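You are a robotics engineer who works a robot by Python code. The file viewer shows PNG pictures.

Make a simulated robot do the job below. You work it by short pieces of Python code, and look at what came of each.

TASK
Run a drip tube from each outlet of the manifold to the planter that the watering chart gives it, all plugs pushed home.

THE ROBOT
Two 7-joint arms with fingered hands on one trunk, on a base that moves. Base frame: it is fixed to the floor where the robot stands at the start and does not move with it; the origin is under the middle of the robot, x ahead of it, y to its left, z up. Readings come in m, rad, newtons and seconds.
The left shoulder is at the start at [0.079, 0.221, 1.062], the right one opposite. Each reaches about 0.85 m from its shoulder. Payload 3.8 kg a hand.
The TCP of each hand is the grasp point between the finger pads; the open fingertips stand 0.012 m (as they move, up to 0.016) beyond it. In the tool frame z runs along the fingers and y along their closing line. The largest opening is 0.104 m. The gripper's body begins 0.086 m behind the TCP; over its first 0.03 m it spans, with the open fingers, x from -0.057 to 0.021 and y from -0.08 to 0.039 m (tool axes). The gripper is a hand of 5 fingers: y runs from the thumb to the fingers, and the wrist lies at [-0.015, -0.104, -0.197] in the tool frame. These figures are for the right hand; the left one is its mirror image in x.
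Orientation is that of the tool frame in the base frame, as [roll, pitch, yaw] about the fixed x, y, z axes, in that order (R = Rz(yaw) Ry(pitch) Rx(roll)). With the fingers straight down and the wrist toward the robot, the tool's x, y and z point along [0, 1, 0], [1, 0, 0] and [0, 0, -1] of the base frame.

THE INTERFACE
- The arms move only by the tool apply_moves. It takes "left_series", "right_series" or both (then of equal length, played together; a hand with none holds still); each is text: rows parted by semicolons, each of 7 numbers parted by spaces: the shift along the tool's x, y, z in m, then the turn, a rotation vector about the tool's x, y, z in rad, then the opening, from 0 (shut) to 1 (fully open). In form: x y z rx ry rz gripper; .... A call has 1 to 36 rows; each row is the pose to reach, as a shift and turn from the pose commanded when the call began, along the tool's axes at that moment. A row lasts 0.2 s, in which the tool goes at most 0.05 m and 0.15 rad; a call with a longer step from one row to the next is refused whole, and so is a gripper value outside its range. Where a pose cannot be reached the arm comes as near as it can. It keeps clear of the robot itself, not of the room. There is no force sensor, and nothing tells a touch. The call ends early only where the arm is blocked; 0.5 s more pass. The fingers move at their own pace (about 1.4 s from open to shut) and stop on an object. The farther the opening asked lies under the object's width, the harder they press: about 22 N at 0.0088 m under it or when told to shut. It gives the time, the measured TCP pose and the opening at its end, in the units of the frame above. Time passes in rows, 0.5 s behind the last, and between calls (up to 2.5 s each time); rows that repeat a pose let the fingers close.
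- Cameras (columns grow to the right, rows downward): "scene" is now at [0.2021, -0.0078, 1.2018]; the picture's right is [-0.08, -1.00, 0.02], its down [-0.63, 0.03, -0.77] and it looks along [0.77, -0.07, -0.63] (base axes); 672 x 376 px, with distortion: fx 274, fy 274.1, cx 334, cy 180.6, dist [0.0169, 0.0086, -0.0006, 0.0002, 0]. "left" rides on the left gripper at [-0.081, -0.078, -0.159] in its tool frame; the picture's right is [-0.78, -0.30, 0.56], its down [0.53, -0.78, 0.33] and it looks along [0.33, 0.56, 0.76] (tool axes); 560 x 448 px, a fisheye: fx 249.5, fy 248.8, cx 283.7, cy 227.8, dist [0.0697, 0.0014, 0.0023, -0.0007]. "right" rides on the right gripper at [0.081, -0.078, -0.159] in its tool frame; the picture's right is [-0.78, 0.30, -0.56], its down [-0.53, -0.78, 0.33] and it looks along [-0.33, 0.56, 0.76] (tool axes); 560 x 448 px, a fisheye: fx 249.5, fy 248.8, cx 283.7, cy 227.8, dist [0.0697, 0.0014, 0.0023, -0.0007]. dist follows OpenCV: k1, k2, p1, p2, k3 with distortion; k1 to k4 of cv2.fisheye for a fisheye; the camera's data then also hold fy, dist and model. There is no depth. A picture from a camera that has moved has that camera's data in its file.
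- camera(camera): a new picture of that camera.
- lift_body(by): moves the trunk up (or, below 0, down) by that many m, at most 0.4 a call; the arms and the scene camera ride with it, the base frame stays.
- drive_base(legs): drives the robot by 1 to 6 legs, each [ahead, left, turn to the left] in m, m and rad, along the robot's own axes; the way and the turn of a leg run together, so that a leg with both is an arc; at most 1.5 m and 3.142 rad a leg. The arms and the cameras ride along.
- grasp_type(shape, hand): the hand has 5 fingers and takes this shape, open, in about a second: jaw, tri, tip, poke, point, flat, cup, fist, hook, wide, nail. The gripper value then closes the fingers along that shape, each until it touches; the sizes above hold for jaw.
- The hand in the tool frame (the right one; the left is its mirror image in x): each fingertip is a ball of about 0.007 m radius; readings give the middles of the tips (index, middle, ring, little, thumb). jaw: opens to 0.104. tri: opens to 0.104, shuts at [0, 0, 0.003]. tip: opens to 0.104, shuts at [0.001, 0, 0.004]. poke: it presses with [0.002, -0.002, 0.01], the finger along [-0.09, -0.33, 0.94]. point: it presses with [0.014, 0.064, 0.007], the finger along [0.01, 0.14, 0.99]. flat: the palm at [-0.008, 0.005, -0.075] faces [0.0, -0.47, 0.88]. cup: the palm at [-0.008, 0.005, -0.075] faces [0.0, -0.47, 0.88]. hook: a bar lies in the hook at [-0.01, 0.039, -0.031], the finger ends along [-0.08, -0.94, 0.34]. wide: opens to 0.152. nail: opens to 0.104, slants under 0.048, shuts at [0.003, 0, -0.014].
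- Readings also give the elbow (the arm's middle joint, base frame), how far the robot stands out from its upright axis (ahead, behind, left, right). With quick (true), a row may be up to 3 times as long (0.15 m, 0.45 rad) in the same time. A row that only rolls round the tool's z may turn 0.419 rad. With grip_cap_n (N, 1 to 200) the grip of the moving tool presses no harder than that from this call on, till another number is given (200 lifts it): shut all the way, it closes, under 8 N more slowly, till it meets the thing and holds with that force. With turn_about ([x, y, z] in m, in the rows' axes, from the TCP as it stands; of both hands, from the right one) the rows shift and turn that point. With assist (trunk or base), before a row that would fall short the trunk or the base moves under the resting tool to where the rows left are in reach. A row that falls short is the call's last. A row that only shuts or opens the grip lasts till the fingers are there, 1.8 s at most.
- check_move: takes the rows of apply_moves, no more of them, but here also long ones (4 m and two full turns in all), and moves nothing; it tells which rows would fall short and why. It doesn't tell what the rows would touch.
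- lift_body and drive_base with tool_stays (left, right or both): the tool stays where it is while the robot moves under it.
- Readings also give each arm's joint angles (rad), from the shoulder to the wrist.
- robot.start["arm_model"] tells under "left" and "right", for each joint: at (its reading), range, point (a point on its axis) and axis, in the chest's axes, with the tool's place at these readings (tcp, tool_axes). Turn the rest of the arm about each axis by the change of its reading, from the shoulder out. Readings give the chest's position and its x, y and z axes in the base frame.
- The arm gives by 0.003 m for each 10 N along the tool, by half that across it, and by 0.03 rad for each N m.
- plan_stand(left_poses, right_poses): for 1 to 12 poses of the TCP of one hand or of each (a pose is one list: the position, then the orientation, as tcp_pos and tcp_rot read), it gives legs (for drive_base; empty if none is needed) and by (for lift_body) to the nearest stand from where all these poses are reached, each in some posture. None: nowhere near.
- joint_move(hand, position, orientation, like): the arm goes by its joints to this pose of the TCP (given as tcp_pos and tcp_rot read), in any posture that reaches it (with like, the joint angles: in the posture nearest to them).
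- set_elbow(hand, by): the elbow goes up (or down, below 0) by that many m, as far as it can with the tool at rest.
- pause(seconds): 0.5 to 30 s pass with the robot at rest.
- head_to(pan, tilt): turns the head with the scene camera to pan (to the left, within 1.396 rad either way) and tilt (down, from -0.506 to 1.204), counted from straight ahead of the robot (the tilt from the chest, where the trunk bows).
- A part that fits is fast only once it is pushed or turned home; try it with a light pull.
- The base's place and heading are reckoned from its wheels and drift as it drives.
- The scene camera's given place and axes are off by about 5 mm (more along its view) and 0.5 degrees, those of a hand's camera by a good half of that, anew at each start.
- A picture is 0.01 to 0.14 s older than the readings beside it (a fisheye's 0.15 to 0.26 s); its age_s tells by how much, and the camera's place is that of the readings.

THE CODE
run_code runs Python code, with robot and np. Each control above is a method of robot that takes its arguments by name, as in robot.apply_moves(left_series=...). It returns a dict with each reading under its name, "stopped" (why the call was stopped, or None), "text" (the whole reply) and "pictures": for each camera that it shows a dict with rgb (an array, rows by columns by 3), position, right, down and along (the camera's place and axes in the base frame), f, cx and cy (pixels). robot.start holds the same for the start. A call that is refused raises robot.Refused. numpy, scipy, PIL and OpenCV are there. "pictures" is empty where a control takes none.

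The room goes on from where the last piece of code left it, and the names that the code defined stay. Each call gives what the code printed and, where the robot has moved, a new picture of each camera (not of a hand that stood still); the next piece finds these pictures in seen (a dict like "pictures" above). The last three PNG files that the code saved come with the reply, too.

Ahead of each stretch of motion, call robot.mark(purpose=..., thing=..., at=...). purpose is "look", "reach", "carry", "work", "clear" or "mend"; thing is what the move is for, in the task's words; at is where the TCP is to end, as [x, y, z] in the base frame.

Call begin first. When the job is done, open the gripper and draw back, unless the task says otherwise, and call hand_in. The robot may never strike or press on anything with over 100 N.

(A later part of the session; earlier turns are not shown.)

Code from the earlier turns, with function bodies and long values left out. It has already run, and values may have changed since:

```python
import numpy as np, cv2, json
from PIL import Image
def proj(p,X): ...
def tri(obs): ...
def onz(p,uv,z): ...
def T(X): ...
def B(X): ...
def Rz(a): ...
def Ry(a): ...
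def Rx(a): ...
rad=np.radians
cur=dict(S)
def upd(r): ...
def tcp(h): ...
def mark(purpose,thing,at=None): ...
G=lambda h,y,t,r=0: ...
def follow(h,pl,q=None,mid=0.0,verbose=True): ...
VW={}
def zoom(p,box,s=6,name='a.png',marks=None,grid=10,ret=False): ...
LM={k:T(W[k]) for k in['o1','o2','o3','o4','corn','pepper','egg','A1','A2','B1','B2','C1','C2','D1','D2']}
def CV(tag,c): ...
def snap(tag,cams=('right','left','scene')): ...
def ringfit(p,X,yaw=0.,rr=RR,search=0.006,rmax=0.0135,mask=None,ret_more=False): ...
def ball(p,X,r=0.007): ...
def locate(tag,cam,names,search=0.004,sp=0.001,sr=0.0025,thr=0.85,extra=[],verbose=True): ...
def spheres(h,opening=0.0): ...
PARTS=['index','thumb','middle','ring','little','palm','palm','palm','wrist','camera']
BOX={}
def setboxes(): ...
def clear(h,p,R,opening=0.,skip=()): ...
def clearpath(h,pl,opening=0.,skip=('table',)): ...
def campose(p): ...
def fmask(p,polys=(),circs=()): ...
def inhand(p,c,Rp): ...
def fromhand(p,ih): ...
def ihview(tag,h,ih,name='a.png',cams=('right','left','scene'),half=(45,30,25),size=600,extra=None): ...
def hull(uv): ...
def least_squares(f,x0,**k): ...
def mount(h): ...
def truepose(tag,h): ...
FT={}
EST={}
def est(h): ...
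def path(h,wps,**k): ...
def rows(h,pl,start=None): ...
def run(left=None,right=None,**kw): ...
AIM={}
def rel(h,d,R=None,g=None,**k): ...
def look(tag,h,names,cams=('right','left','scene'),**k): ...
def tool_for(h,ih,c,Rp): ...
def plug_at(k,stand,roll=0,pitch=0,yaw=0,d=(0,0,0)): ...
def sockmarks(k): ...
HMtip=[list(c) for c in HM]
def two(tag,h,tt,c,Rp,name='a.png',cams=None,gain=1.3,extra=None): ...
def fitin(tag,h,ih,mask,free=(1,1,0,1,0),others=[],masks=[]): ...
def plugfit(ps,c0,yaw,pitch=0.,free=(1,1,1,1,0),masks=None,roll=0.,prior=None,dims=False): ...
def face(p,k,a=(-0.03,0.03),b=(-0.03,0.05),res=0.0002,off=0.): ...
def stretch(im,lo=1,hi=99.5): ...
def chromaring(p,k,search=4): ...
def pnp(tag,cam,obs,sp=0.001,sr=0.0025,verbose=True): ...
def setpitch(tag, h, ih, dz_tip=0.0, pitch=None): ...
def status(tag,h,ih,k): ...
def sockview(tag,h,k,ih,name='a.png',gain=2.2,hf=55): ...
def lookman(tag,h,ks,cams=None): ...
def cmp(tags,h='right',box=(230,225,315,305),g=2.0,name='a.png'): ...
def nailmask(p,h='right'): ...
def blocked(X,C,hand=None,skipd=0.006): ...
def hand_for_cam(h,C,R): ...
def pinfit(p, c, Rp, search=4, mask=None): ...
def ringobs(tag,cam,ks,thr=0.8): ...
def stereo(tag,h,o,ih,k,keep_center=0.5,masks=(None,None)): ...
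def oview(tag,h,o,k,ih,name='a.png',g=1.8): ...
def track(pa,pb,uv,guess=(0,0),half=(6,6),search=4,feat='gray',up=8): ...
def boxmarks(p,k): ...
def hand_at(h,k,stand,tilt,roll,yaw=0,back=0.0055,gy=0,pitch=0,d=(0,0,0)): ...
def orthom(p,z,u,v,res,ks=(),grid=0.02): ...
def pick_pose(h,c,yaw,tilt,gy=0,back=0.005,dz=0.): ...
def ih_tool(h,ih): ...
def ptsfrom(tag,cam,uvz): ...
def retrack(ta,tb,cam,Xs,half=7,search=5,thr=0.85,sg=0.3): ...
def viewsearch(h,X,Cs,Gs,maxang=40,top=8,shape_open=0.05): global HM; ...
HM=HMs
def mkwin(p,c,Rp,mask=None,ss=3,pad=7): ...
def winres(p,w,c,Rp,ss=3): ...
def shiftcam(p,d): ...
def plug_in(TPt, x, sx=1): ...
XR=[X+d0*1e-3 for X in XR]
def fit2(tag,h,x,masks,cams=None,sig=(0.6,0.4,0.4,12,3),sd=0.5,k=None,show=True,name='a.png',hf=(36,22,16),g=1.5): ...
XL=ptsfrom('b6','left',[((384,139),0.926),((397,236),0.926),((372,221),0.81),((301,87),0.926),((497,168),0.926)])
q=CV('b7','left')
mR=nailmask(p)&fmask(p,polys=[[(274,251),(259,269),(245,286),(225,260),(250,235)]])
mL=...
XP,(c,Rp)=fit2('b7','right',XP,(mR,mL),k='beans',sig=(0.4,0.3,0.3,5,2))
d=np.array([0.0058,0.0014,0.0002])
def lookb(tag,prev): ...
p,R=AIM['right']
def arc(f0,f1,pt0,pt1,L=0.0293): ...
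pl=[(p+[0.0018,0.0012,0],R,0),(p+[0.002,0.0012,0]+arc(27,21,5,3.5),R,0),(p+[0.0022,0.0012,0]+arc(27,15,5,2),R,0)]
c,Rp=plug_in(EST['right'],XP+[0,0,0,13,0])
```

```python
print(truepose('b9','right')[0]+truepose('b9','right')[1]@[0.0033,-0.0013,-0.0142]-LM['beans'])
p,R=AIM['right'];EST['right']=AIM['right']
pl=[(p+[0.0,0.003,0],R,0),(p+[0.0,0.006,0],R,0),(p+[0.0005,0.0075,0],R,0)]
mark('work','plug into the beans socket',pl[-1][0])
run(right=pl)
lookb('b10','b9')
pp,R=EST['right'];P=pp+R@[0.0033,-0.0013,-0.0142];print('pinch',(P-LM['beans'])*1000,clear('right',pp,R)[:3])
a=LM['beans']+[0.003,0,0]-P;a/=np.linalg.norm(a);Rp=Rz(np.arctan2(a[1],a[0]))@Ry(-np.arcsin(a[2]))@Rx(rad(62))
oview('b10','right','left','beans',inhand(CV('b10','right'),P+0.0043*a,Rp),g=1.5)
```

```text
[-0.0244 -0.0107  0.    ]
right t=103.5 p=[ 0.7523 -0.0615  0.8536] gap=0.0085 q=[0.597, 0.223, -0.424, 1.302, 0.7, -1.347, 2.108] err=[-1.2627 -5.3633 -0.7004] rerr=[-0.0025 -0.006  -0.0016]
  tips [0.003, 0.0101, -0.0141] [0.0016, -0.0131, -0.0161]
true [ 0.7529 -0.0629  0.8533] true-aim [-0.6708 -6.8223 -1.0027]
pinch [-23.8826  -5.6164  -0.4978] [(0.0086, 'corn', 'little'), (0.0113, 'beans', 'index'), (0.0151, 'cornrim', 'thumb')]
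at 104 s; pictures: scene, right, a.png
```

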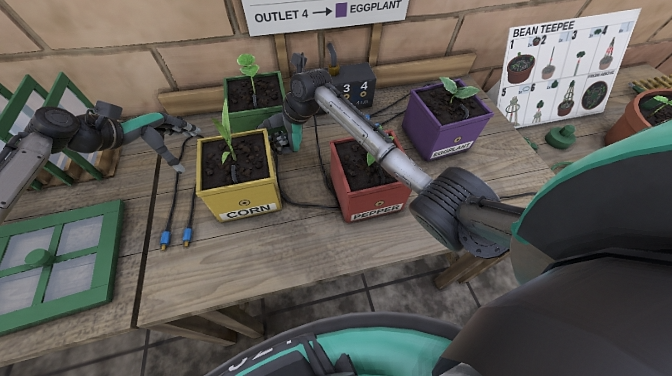

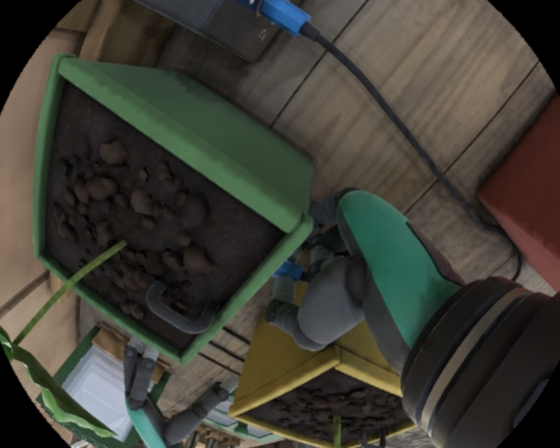

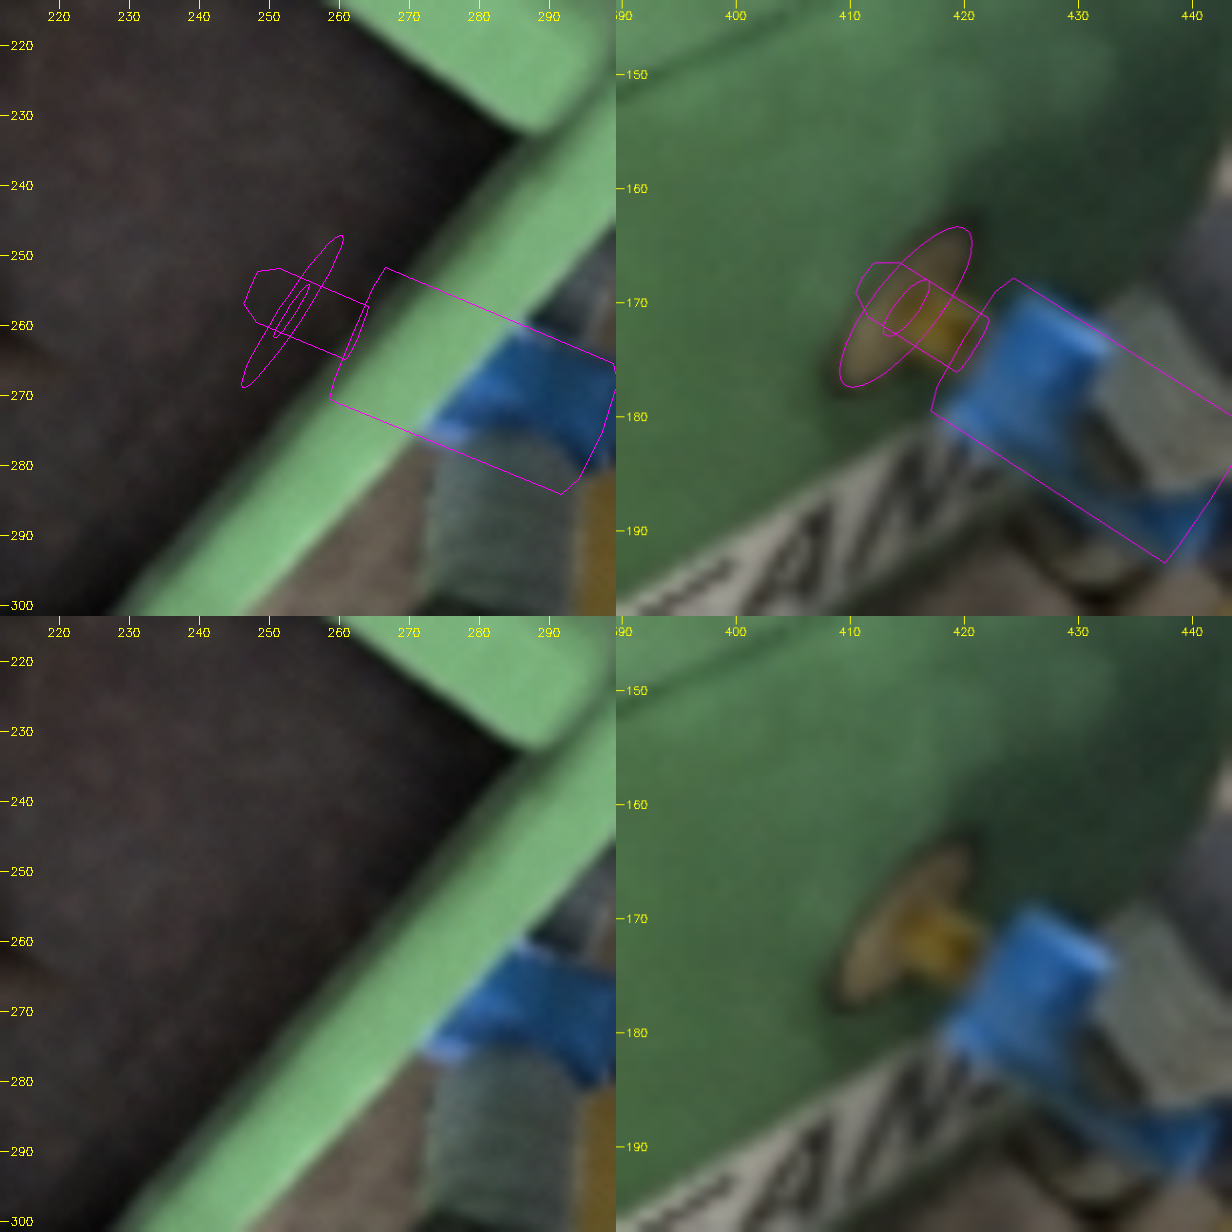

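```python
p,R=AIM['right'];EST['right']=AIM['right']
pl=[(p+[0.001,0.002,0.0003],R,0),(p+[0.004,0.0035,0.0005],R,0),(p+[0.007,0.0035,0.0005],R,0),(p+[0.0095,0.0035,0.0005],R,0)]
mark('work','plug into the beans socket',pl[-1][0])
run(right=pl,grip_cap_n=20)
lookb('b11','b10')
pp,R=EST['right'];P=pp+R@np.array(cur['right_fingertips'])[[0,4]].mean(0);print('pinch',(P-LM['beans'])*1000,clear('right',pp,R)[:3])
oview('b11','right','left','beans',inhand(CV('b11','right'),LM['beans']-[0.0131,0,0],Rx(rad(62))),g=1.8)
```

```text
right t=104.7 p=[ 0.7587 -0.057   0.8537] gap=0.0080 q=[0.625, 0.206, -0.426, 1.258, 0.698, -1.344, 2.1] err=[-4.3803 -4.4151 -1.1004] rerr=[-0.0012 -0.0021 -0.0005]
  tips [0.003, 0.0101, -0.0141] [0.0008, -0.0121, -0.0171]
lost [0.715  0.0501 0.9249] 0.69
true [ 0.7565 -0.0589  0.8533] true-aim [-6.5855 -6.3228 -1.5334]
pinch [-21.7884  -2.9155  -0.4287] [(0.0048, 'corn', 'little'), (0.0072, 'beans', 'index'), (0.0123, 'beansrim', 'thumb')]
at 105 s; pictures: scene, right, a.png
```

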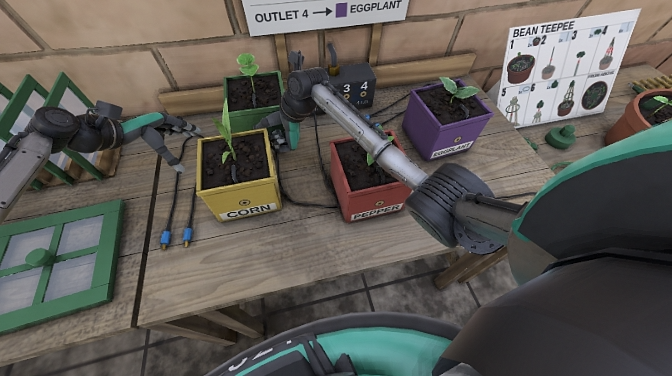

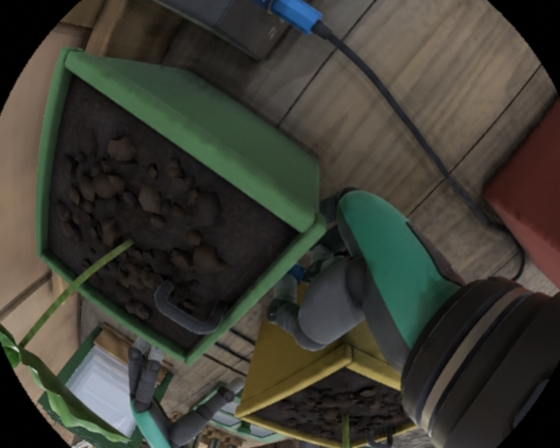

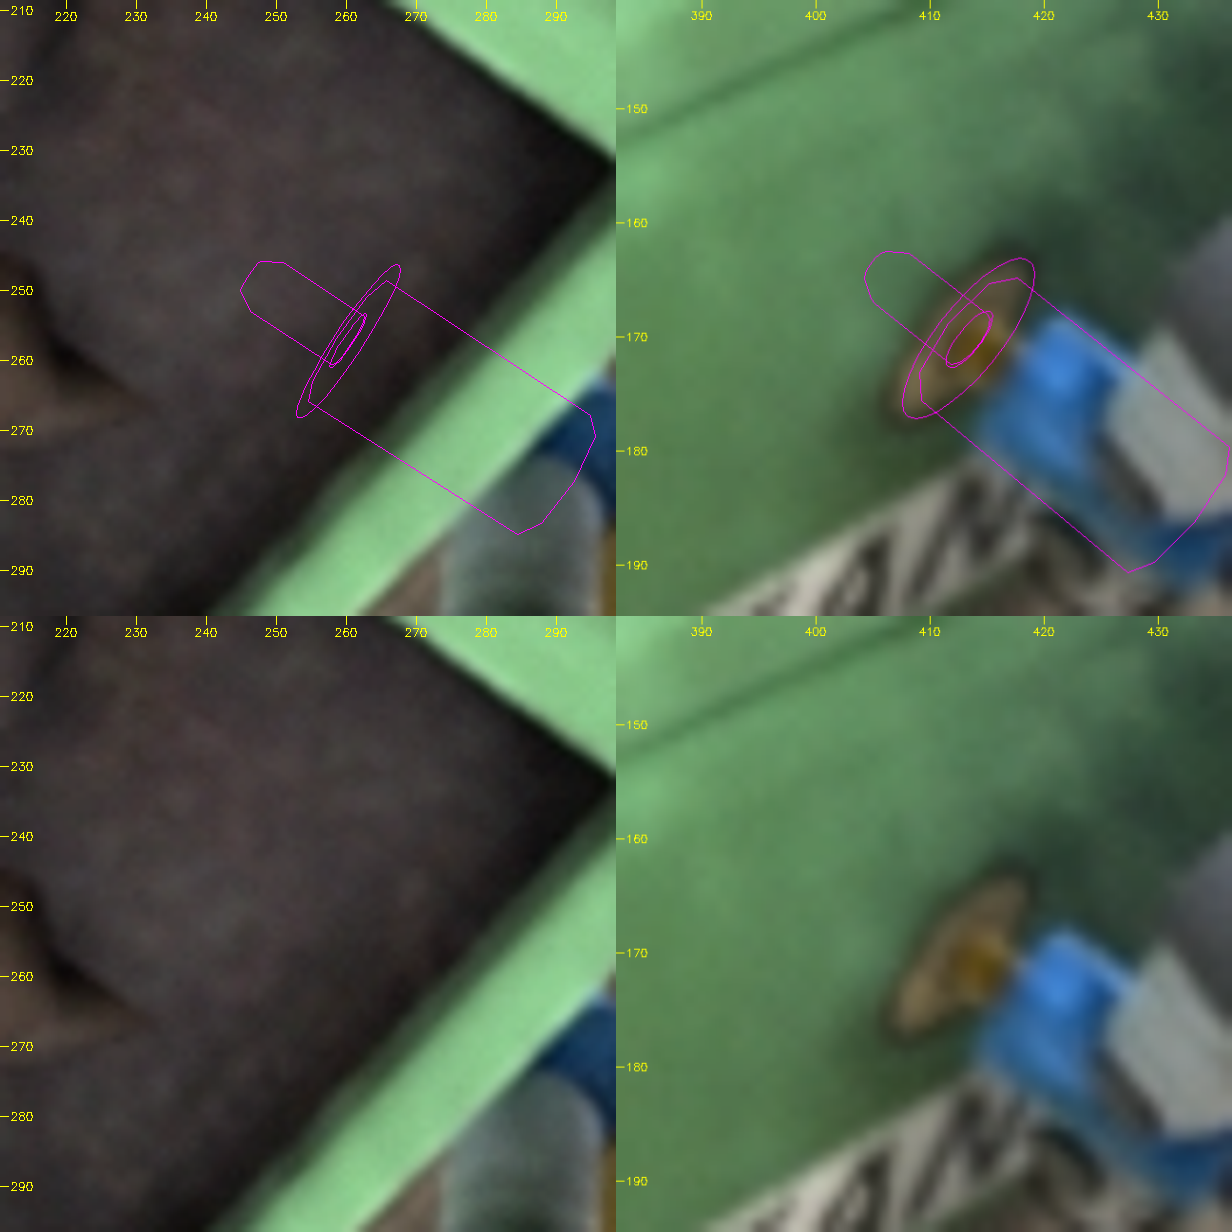

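```python
p,R=AIM['right'];EST['right']=AIM['right']
pl=[(p+[0.0025,0.0005,0.0003],R,0),(p+[0.005,0.0005,0.0005],R,0),(p+[0.007,0.0005,0.0005],R,0)]
mark('work','plug into the beans socket',pl[-1][0])
run(right=pl,grip_cap_n=30)
lookb('b12','b11')
pp,R=EST['right'];P=pp+R@np.array(cur['right_fingertips'])[[0,4]].mean(0);print('pinch',(P-LM['beans'])*1000,clear('right',pp,R)[:3])
oview('b12','right','left','beans',inhand(CV('b12','right'),LM['beans']-[0.0131,0,0],Rx(rad(62))),g=1.8)
```

```text
right t=105.5 p=[ 0.7686 -0.0546  0.8551] gap=0.0072 q=[0.658, 0.192, -0.428, 1.204, 0.702, -1.33, 2.08] err=[-1.5218 -2.4783 -0.2004] rerr=[-0.0003 -0.0042  0.0017]
  tips [0.003, 0.0099, -0.0131] [0.0008, -0.0121, -0.0171]
lost [ 0.7848 -0.1348  0.9249] 0.53
lost [ 0.7826 -0.1396  0.8005] 0.76
lost [ 0.7836 -0.0091  0.9249] 0.39
lost [ 0.9086 -0.1391  0.9249] 0.41
lost [0.715  0.0501 0.9249] 0.63
true [ 0.7667 -0.0552  0.8533] true-aim [-3.3878 -3.083  -1.9808]
lost [0.7808 0.0003 0.926 ] 0.21
lost [ 0.7772 -0.0161  0.81  ] 0.12
pinch [-11.5527   1.2908  -0.5473] [(-0.0031, 'beans', 'index'), (0.0022, 'beansrim', 'thumb'), (0.0042, 'corn', 'little')]
at 106 s; pictures: scene, right, a.png
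```

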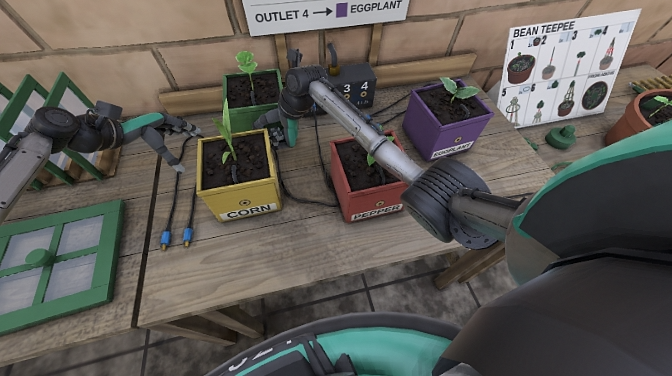

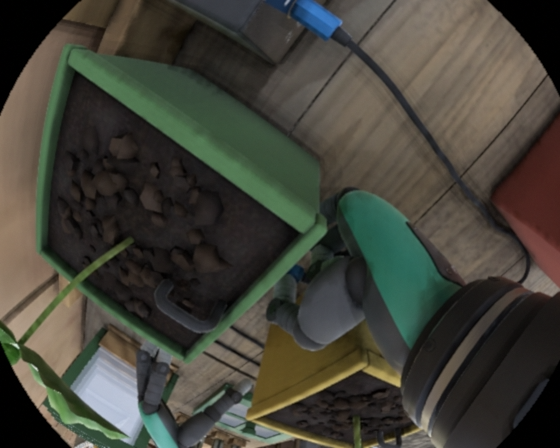

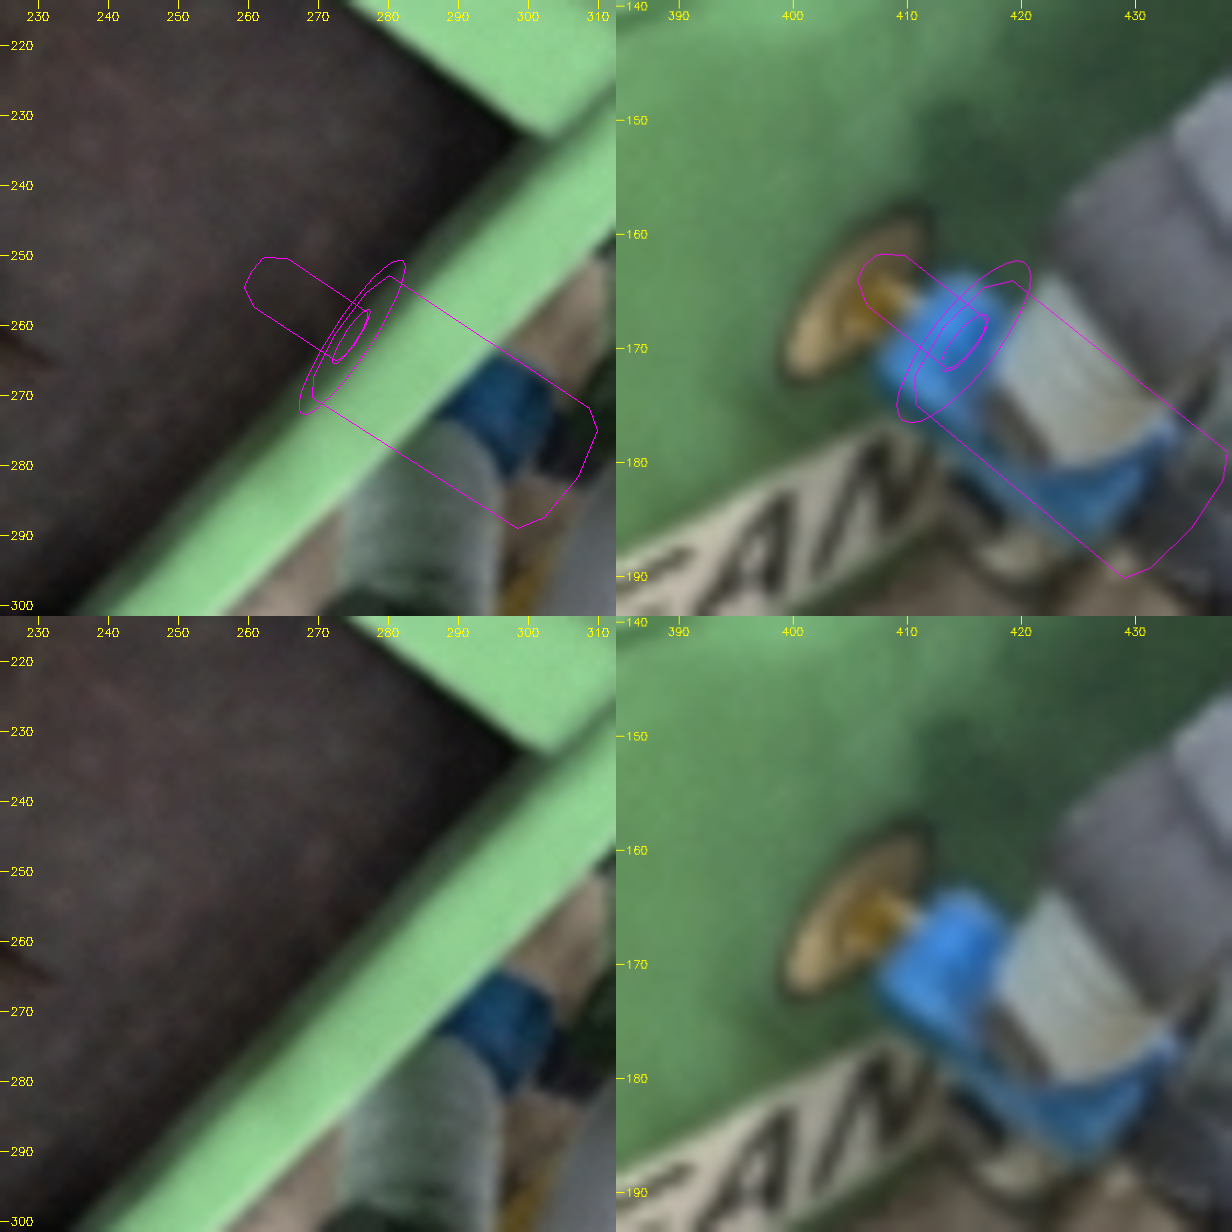

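```python
snap('b13');FT['b13']={x:np.array(cur[x+'_fingertips']) for x in('left','right')}
locate('b13','scene',['o4','pepper','egg','A1','A2'])
s0,s1=CV('b4','scene'),CV('b13','scene')
print('corn ring',ringfit(s1,LM['corn'],0.)[1:],ringfit(s0,LM['corn'],0.)[1:])
for nm,uv in(('corn BL',(198,140)),('corn FR',(274,178)),('corn FL',(199,192)),('beans BL',(226,79)),('beans BR',(274,74)),('beans FL',(229,115))):
    d,qq=track(s0,s1,uv,half=(4,4),search=5);print(nm,round(qq,2),np.round((T(onz(s1,np.array(uv)+d,0.926))-T(onz(s0,uv,0.926)))*1000,1))
for t in('b6','b7','b8','b9','b10','b11','b12','b13'):
    o=[]
    for uv in((397,236),(497,168),(384,139),(301,87),(372,221),(434,66),(152,168)):
        d,qq=track(VW['b6']['left'],VW[t]['left'],uv,half=(7,7),search=14);o.append(np.round(d,1).tolist())
    print(t,o)
cmp(['b9','b10','b11','b13'],h='left',box=(395,120,500,210),g=1.7)
Image.fromarray(np.hstack([zoom(CV(t,'scene'),(220,60,340,200),5,ret=True) for t in('b4','b13')])).save('b.png')
```

```text
b13 scene  o4(0.1,-0.1|0.96) pepper(0.3,0.0|0.87) egg(0.2,-0.0|0.92) A1(0.1,0.1) A2(0.0,-0.0)
 ex [ 0.1731  0.2734 -0.2366  0.1668  0.0022 -0.0219] res [0.1 0.1 0.  0.  0.1]
corn ring (np.float64(0.8699841627620845), array([ 0.0183, -0.0972])) (np.float64(0.86817600963749), array([-0.0617,  0.0384]))
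corn BL 0.95 [ 0.1 -0.5  0. ]
corn FR 0.95 [-0.3 -1.5  0. ]
corn FL 0.95 [0.  0.4 0. ]
beans BL 0.95 [13.4  1.   0. ]
beans BR 0.97 [11.   2.2  0. ]
beans FL 0.96 [13.2  0.7 -0. ]
b6 [[0.0, 0.0], [0.0, 0.0], [0.0, 0.0], [0.0, 0.0], [0.0, 0.0], [0.0, 0.0], [0.0, 0.0]]
b7 [[-0.2, 0.6], [-0.1, 0.0], [-0.1, 0.4], [-0.1, 0.4], [-0.1, 0.0], [0.1, -0.1], [-0.1, 0.2]]
b8 [[0.1, -0.9], [-0.6, -0.2], [-0.5, 0.0], [-0.1, 0.4], [-0.2, -0.2], [-0.1, -0.1], [0.1, 0.2]]
b9 [[-0.8, -0.2], [-1.0, 0.0], [-1.5, 0.5], [-1.0, 0.6], [-0.9, 0.1], [-0.5, 0.0], [-0.1, 0.4]]
b10 [[-1.0, 0.4], [-0.9, 0.2], [-1.0, 0.8], [-0.5, 0.9], [-0.8, 0.2], [-0.5, -0.1], [-0.1, 0.4]]
b11 [[-3.1, -0.2], [-2.2, 0.0], [-4.4, 0.2], [-2.2, 0.9], [-2.8, -0.4], [-1.1, 0.1], [-0.1, 0.8]]
b12 [[-0.1, 0.9], [0.2, 0.0], [-14.0, -5.9], [-7.4, -2.5], [-10.2, -5.2], [0.2, -0.2], [0.2, -0.1]]
b13 [[-0.1, 0.9], [0.2, 0.0], [-14.0, -5.9], [-7.4, -2.5], [-10.2, -5.4], [0.2, -0.2], [0.2, -0.1]]
at 106 s; pictures: a.png, b.png
```

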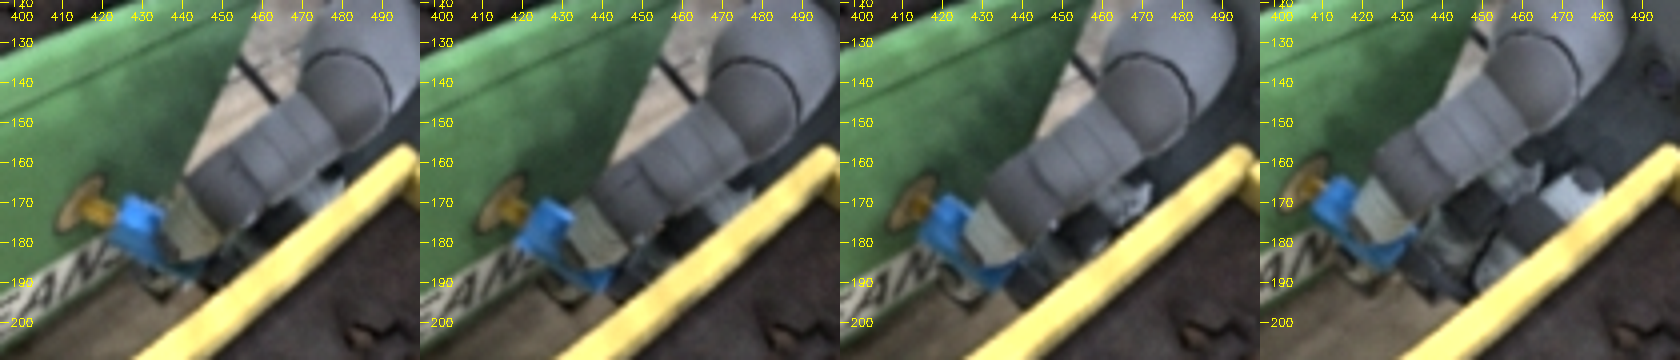

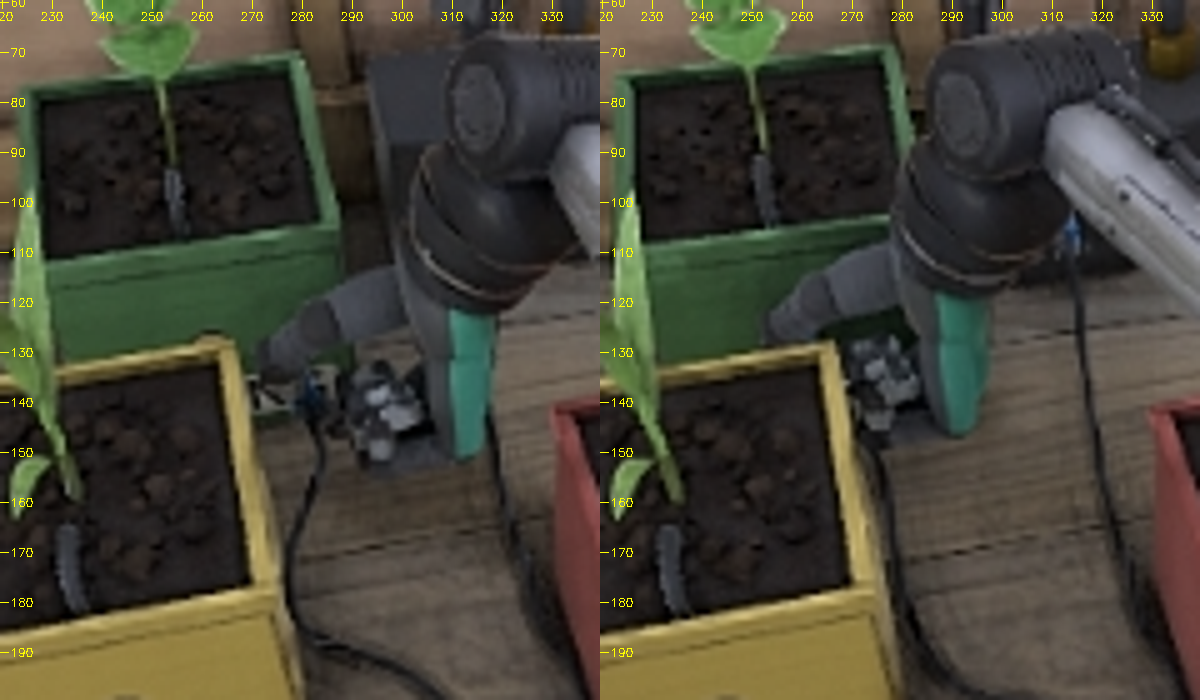

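```python
pnp('b13','left',retrack('b6','b13','left',[XL[1],XL[4]]+ptsfrom('b6','left',[((434,66),0.915),((330,353),0.8016)])))
q=CV('b13','left');LM['beans0']=LM['beans'].copy()
Xn=T(onz(q,(405.7,166.0),0.8618));print(Xn,(Xn-LM['beans0'])*1000)
print('board',[np.round(T(onz(CV('b6','left'),uv,0.8016)),3) for uv in((185,196),(290,153))])
LM['beans']=LM['beans0']+[0.0115,0.0012,0]
for k in('beans','beansrim','beansplant'): BOX[k]=(BOX[k][0]+[0.0115,0.0012,0],)+BOX[k][1:]
print('spout',[np.round(T(tri([(CV('b6','left'),a),(CV('b5','left'),b)])[0]),3) for a,b in(((406,92),(379,176)),((427,104),(401,190)))])
print('leaf',np.round(T(tri([(CV('b5','left'),(451,253)),(CV('b5','scene'),(226,98))])[0]),3))
RL=G('left',-95,20);pL=np.array([0.7905,-0.042,0.9175])-RL@[-0.001,0,0.004]
def handgap(pl_,Rl_,pr_,Rr_,op=0.008):
    global HM
    HMs=HM;HM=HMtip;a=spheres('left',op);HM=HMs;b=spheres('right');A=pl_+a[:,:3]@Rl_.T;Bq=pr_+b[:,:3]@Rr_.T
    D=np.linalg.norm(A[:,None]-Bq[None],axis=2)-a[:,3:4]-b[:,3];i,j=np.unravel_index(D.argmin(),D.shape);return round(D[i,j],4),PARTS[int(a[i,4])],PARTS[int(b[j,4])]
plL=path('left',[(np.array([0.775,0.085,0.945]),G('left',-100,25),0.5),(pL+[0,0.03,0.035],RL,0.3),(pL+[0,0,0.025],RL,0.27)])
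HMs=HM;HM=HMtip;clearpath('left',plL,0.015);print(clear('left',pL,RL,0.01)[:4]);HM=HMs
print([handgap(p,R,*est('right')) for p,R,g in plL[-3:]],handgap(pL,RL,est('right')[0]+[0.006,0,0],est('right')[1]))
follow('left',plL[-1:]+[(pL,RL,0)]);print(np.round(np.array(HMtip[0]),3).tolist(),np.round(np.array(HMtip[1]),3).tolist())
zoom(q,(340,60,480,200),7,marks=boxmarks(q,'beansrim')[1:]+sockmarks('beans')(q))
```

```text
b13 left ex [ 1.2093 -0.1069  0.7896  1.2157  0.1347 -0.4337] res [[-0.0, -0.3], [-0.1, 0.1], [0.1, -0.0], [0.0, 0.3]]
[ 0.7887 -0.0644  0.8618] [10.7074  5.0526 -0.0188]
board [array([0.952, 0.155, 0.802]), array([ 0.941, -0.009,  0.802])]
spout [array([ 0.815, -0.068,  0.936]), array([ 0.789, -0.067,  0.936])]
leaf [ 0.713 -0.029  1.016]
1 [0.762 0.104 0.871] [(0.0542, 'corn', 'thumb'), (0.0576, 'frames', 'wrist')]
2 [0.766 0.097 0.897] [(0.0469, 'cornrim', 'thumb'), (0.0495, 'corn', 'thumb')]
3 [0.772 0.085 0.927] [(0.0373, 'cornrim', 'thumb'), (0.0426, 'corn', 'thumb')]
4 [0.778 0.062 0.944] [(0.033, 'cornrim', 'thumb'), (0.0383, 'corn', 'thumb')]
5 [0.784 0.03  0.951] [(0.0256, 'beansrim', 'index'), (0.0296, 'beans', 'index')]
6 [ 0.788 -0.004  0.952] [(0.0156, 'beansrim', 'index'), (0.0176, 'beans', 'index')]
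7 [ 0.79  -0.031  0.948] [(0.0065, 'beansplant', 'index'), (0.0117, 'beansrim', 'index')]
8 [ 0.791 -0.04   0.946] [(-0.0023, 'beansplant', 'index'), (0.0097, 'beansrim', 'index')]
[(-0.0133, 'beans', 'index'), (-0.0127, 'beansrim', 'index'), (0.0022, 'beansplant', 'index'), (0.0042, 'cornplant', 'wrist')]
[(np.float64(0.0617), 'thumb', 'thumb'), (np.float64(0.0433), 'thumb', 'thumb'), (np.float64(0.0369), 'thumb', 'thumb')] (np.float64(0.0156), 'thumb', 'thumb')
1 [ 0.791 -0.04   0.946] [ 1.11  0.22 -1.04  1.12  0.9  -0.95  0.6 ] e0.000 sw0.556 el [0.4  0.2  1.11] wr [0.69 0.05 1.13]
2 [ 0.791 -0.04   0.921] [ 1.08  0.21 -1.05  1.08  0.89 -0.9   0.58] e0.000 sw0.562 el [0.4 0.2 1.1] wr [0.69 0.05 1.1 ]
[[0.0, 0.01, 0.003, 0.007], [0.002, 0.022, -0.011, 0.008], [0.005, 0.032, -0.027, 0.009], [0.011, 0.03, -0.072, 0.012]] [[0.001, -0.012, 0.002, 0.008], [0.0, -0.024, -0.018, 0.009], [0.001, -0.033, -0.048, 0.011], [0.004, -0.028, -0.078, 0.017], [0.0, -0.03, -0.1, 0.018]]
at 106 s; pictures: a.png
```

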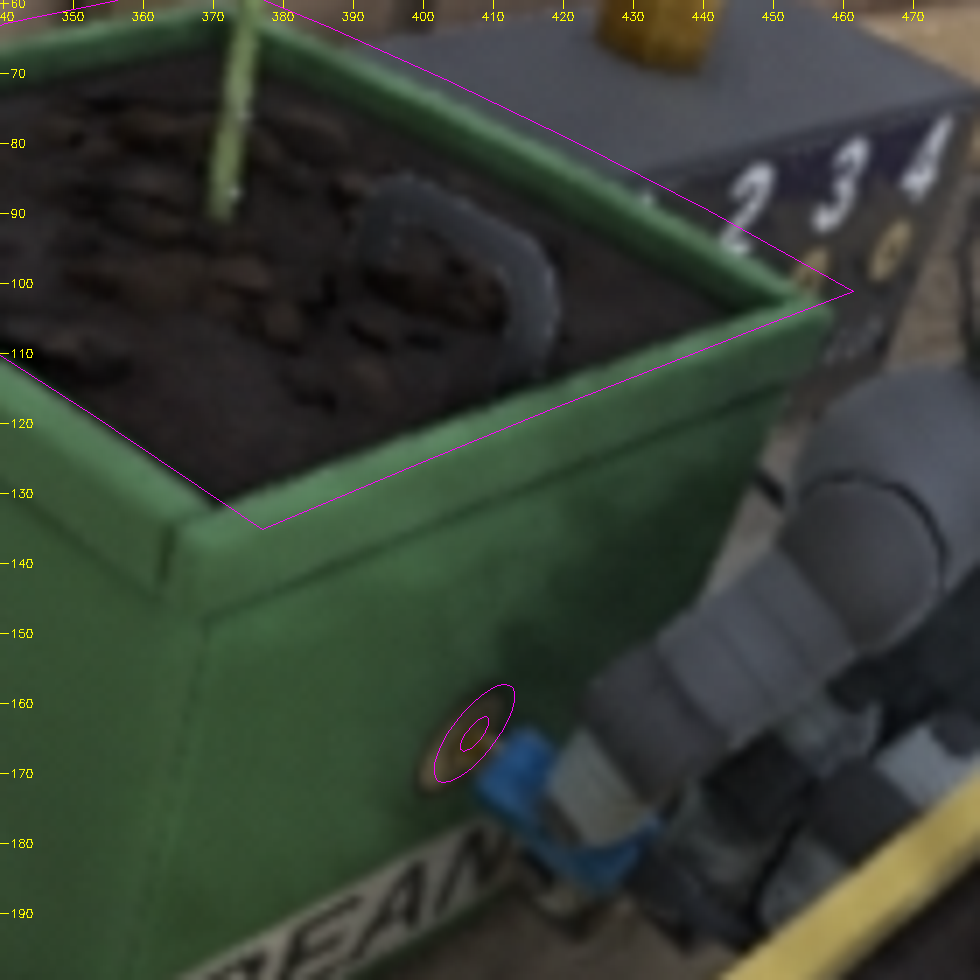

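```python
LM['beans']=LM['beans0']+[0.0115,0.003,0]
RL=G('left',-95,20);pL=np.array([0.7915,-0.037,0.9165])-RL@[-0.001,0,0.004]
mark('reach','rim of the beans planter, to steady it',pL)
r=upd(robot.grasp_type(shape='tip',hand='left'))
EST['left']=truepose('b13','left');print(EST['left'][0],tcp('left')[0])
plL=path('left',[(np.array([0.775,0.085,0.945]),G('left',-100,25),0.55),(pL+[0,0.03,0.034],RL,0.3),(pL+[0,0,0.022],RL,0.27)])
run(left=plL)
snap('b14');FT['b14']={x:np.array(cur[x+'_fingertips']) for x in('left','right')}
pp,R=tcp('left');tt=pp+FT['b14']['left']@R.T;print(tt[[0,4]])
q=CV('b14','left');s=CV('b14','scene');p=CV('b14','right')
Image.fromarray(np.hstack([zoom(q,(200,160,360,320),5,marks=boxmarks(q,'beansrim')[1:]+sockmarks('beans')(q)+list(proj(q,B(tt[[0,4]]))),ret=True),zoom(p,(140,220,340,420),4,marks=list(proj(p,B(tt[[0,4]]))),ret=True)])).save('a.png')
```

```text
[0.7561 0.1058 0.8603] [0.7569 0.1053 0.8601]
left t=109.1 p=[ 0.7907 -0.0342  0.9435] gap=0.0278 q=[1.093, 0.223, -1.012, 1.124, 0.901, -0.96, 0.574] err=[-0.9516  0.5097  1.5832] rerr=[-0.004  -0.0002 -0.0012]
  tips [0.0007, 0.0209, 0.0041] [0.001, -0.0222, 0.0033]
[[ 0.8115 -0.0368  0.9394]
 [ 0.7686 -0.0324  0.94  ]]
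at 109 s; pictures: scene, left, a.png
```

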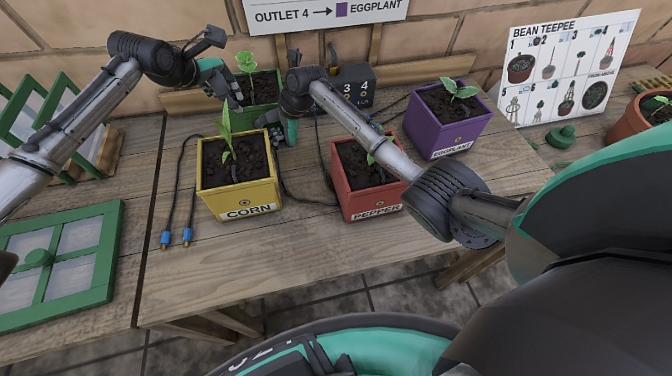

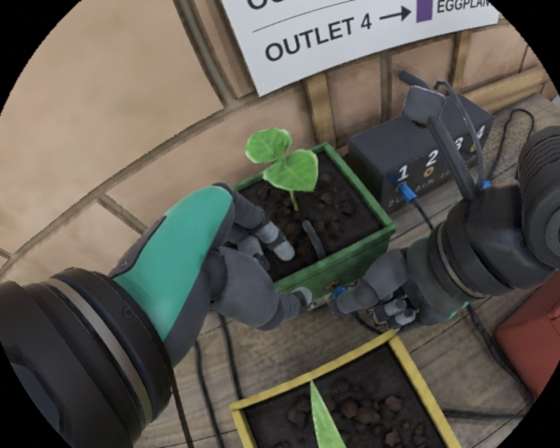

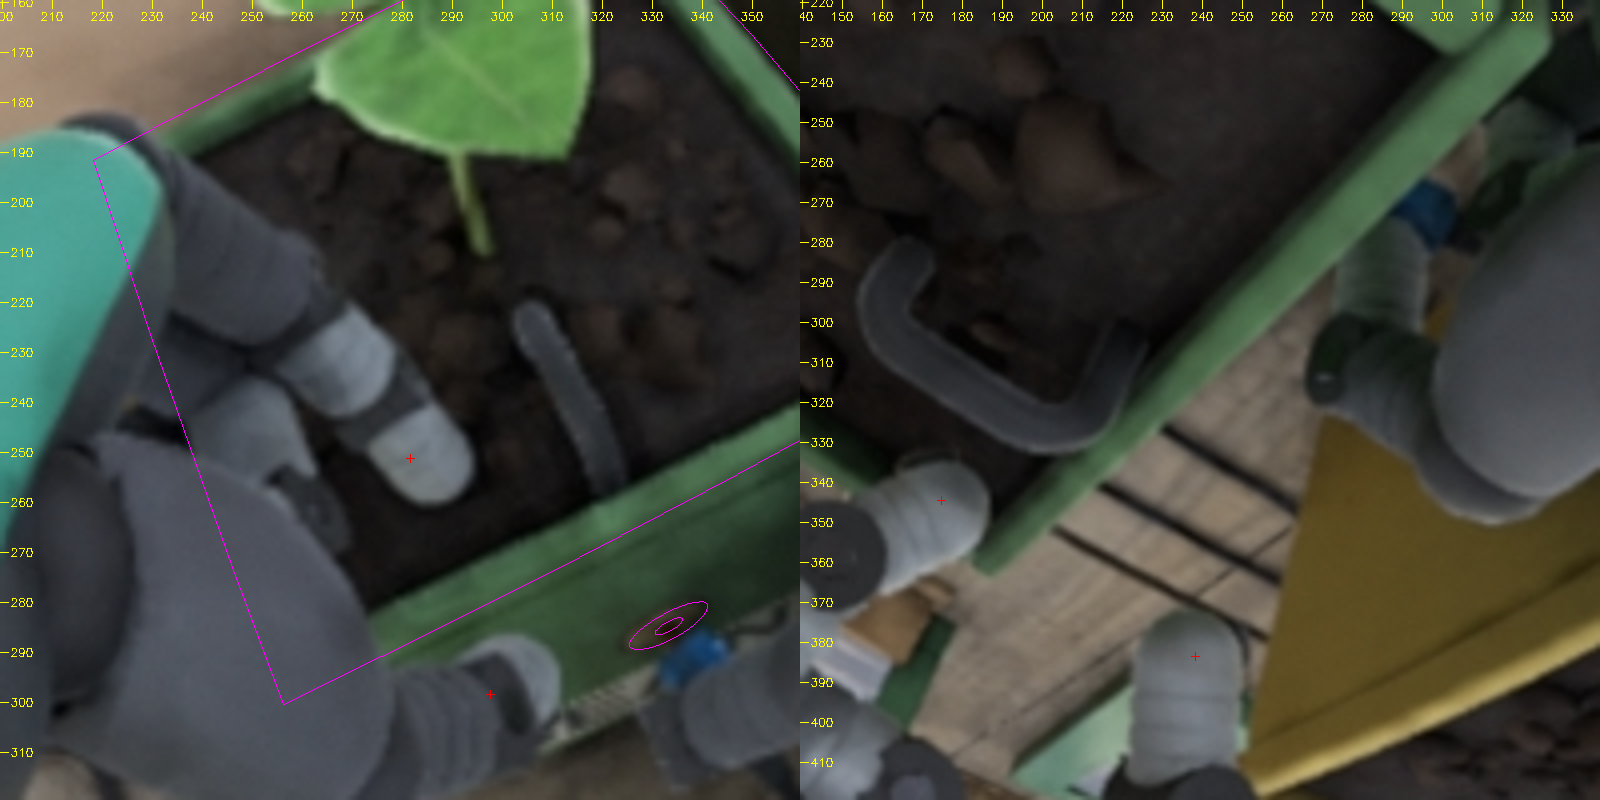

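```python
pL2=pL+[0.0015,0,-0.001]
mark('reach','rim of the beans planter, to steady it',pL2)
pl=path('left',[(pL2,RL,0.27)],n=3)+[(pL2,RL,0.0)]
run(left=pl,grip_cap_n=25)
snap('b15');FT['b15']={x:np.array(cur[x+'_fingertips']) for x in('left','right')}
pp,R=tcp('left');tt=pp+FT['b15']['left']@R.T;print(tt[[0,4]])
q=CV('b15','left');p=CV('b15','right')
Image.fromarray(np.clip(1.5*np.hstack([zoom(q,(240,200,400,360),5,ret=True),zoom(p,(140,220,340,420),4,ret=True)]),0,255).astype(np.uint8)).save('a.png')
```

```text
left t=111.3 p=[ 0.7985 -0.0353  0.9304] gap=0.0020 q=[1.077, 0.204, -1.011, 1.079, 0.89, -0.901, 0.548] err=[ 5.2782 -0.6085 11.4832] rerr=[-0.0093 -0.0252  0.0021]
  tips [-0.0008, 0.0136, 0.0056] [0.0, -0.013, 0.0027]
[[ 0.8119 -0.0392  0.9258]
 [ 0.7855 -0.0351  0.9275]]
at 111 s; pictures: scene, left, a.png
```

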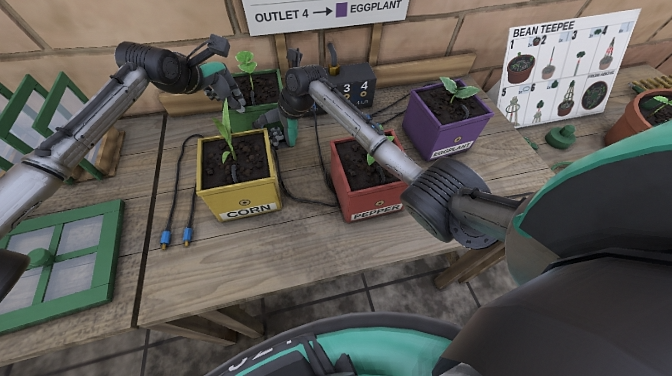

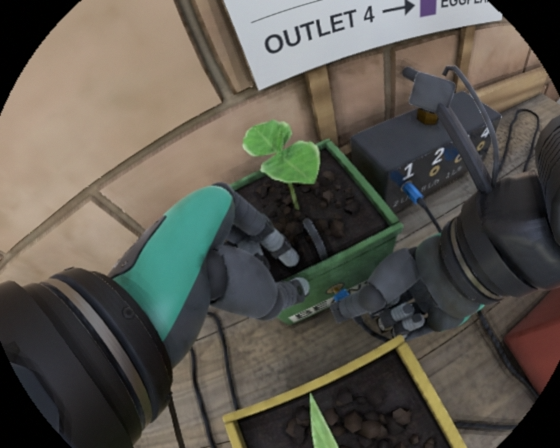

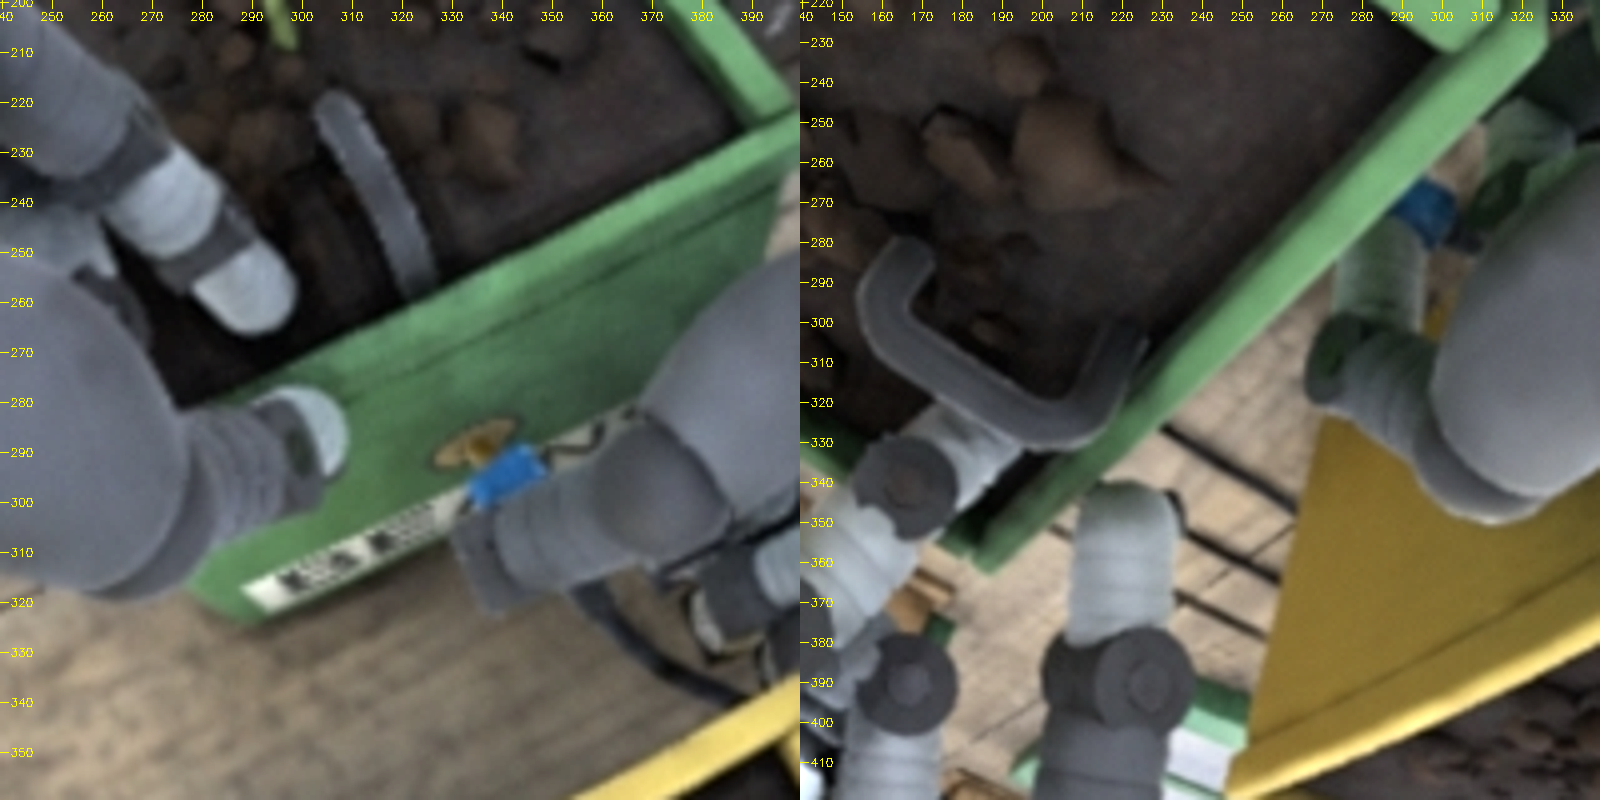

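```python
p,R=AIM['right'];EST['right']=AIM['right']
pl=[(p+[0.003,0,0],R,0),(p+[0.006,0,0],R,0),(p+[0.008,0,0],R,0)]
mark('work','plug into the beans socket',pl[-1][0])
run(right=pl)
snap('b16')
cmp(['b15','b16'],h='left',box=(300,240,390,320),g=1.7)
cmp(['b15','b16'],h='right',box=(240,220,340,320),g=1.7,name='b.png')
print(tcp('left')[0],cur['left_fingertips'][0])
```

```text
right t=112.5 p=[ 0.7726 -0.0548  0.8542] gap=0.0071 q=[0.703, 0.234, -0.511, 1.168, 0.777, -1.29, 2.108] err=[-5.4813 -2.6643 -1.1004] rerr=[-0.0012 -0.0021 -0.0015]
  tips [0.0031, 0.0098, -0.0129] [0.0001, -0.012, -0.0168]
[ 0.7971 -0.0368  0.9295] [-0.0015, 0.0076, 0.004]
at 112 s; pictures: scene, right, a.png, b.png
```

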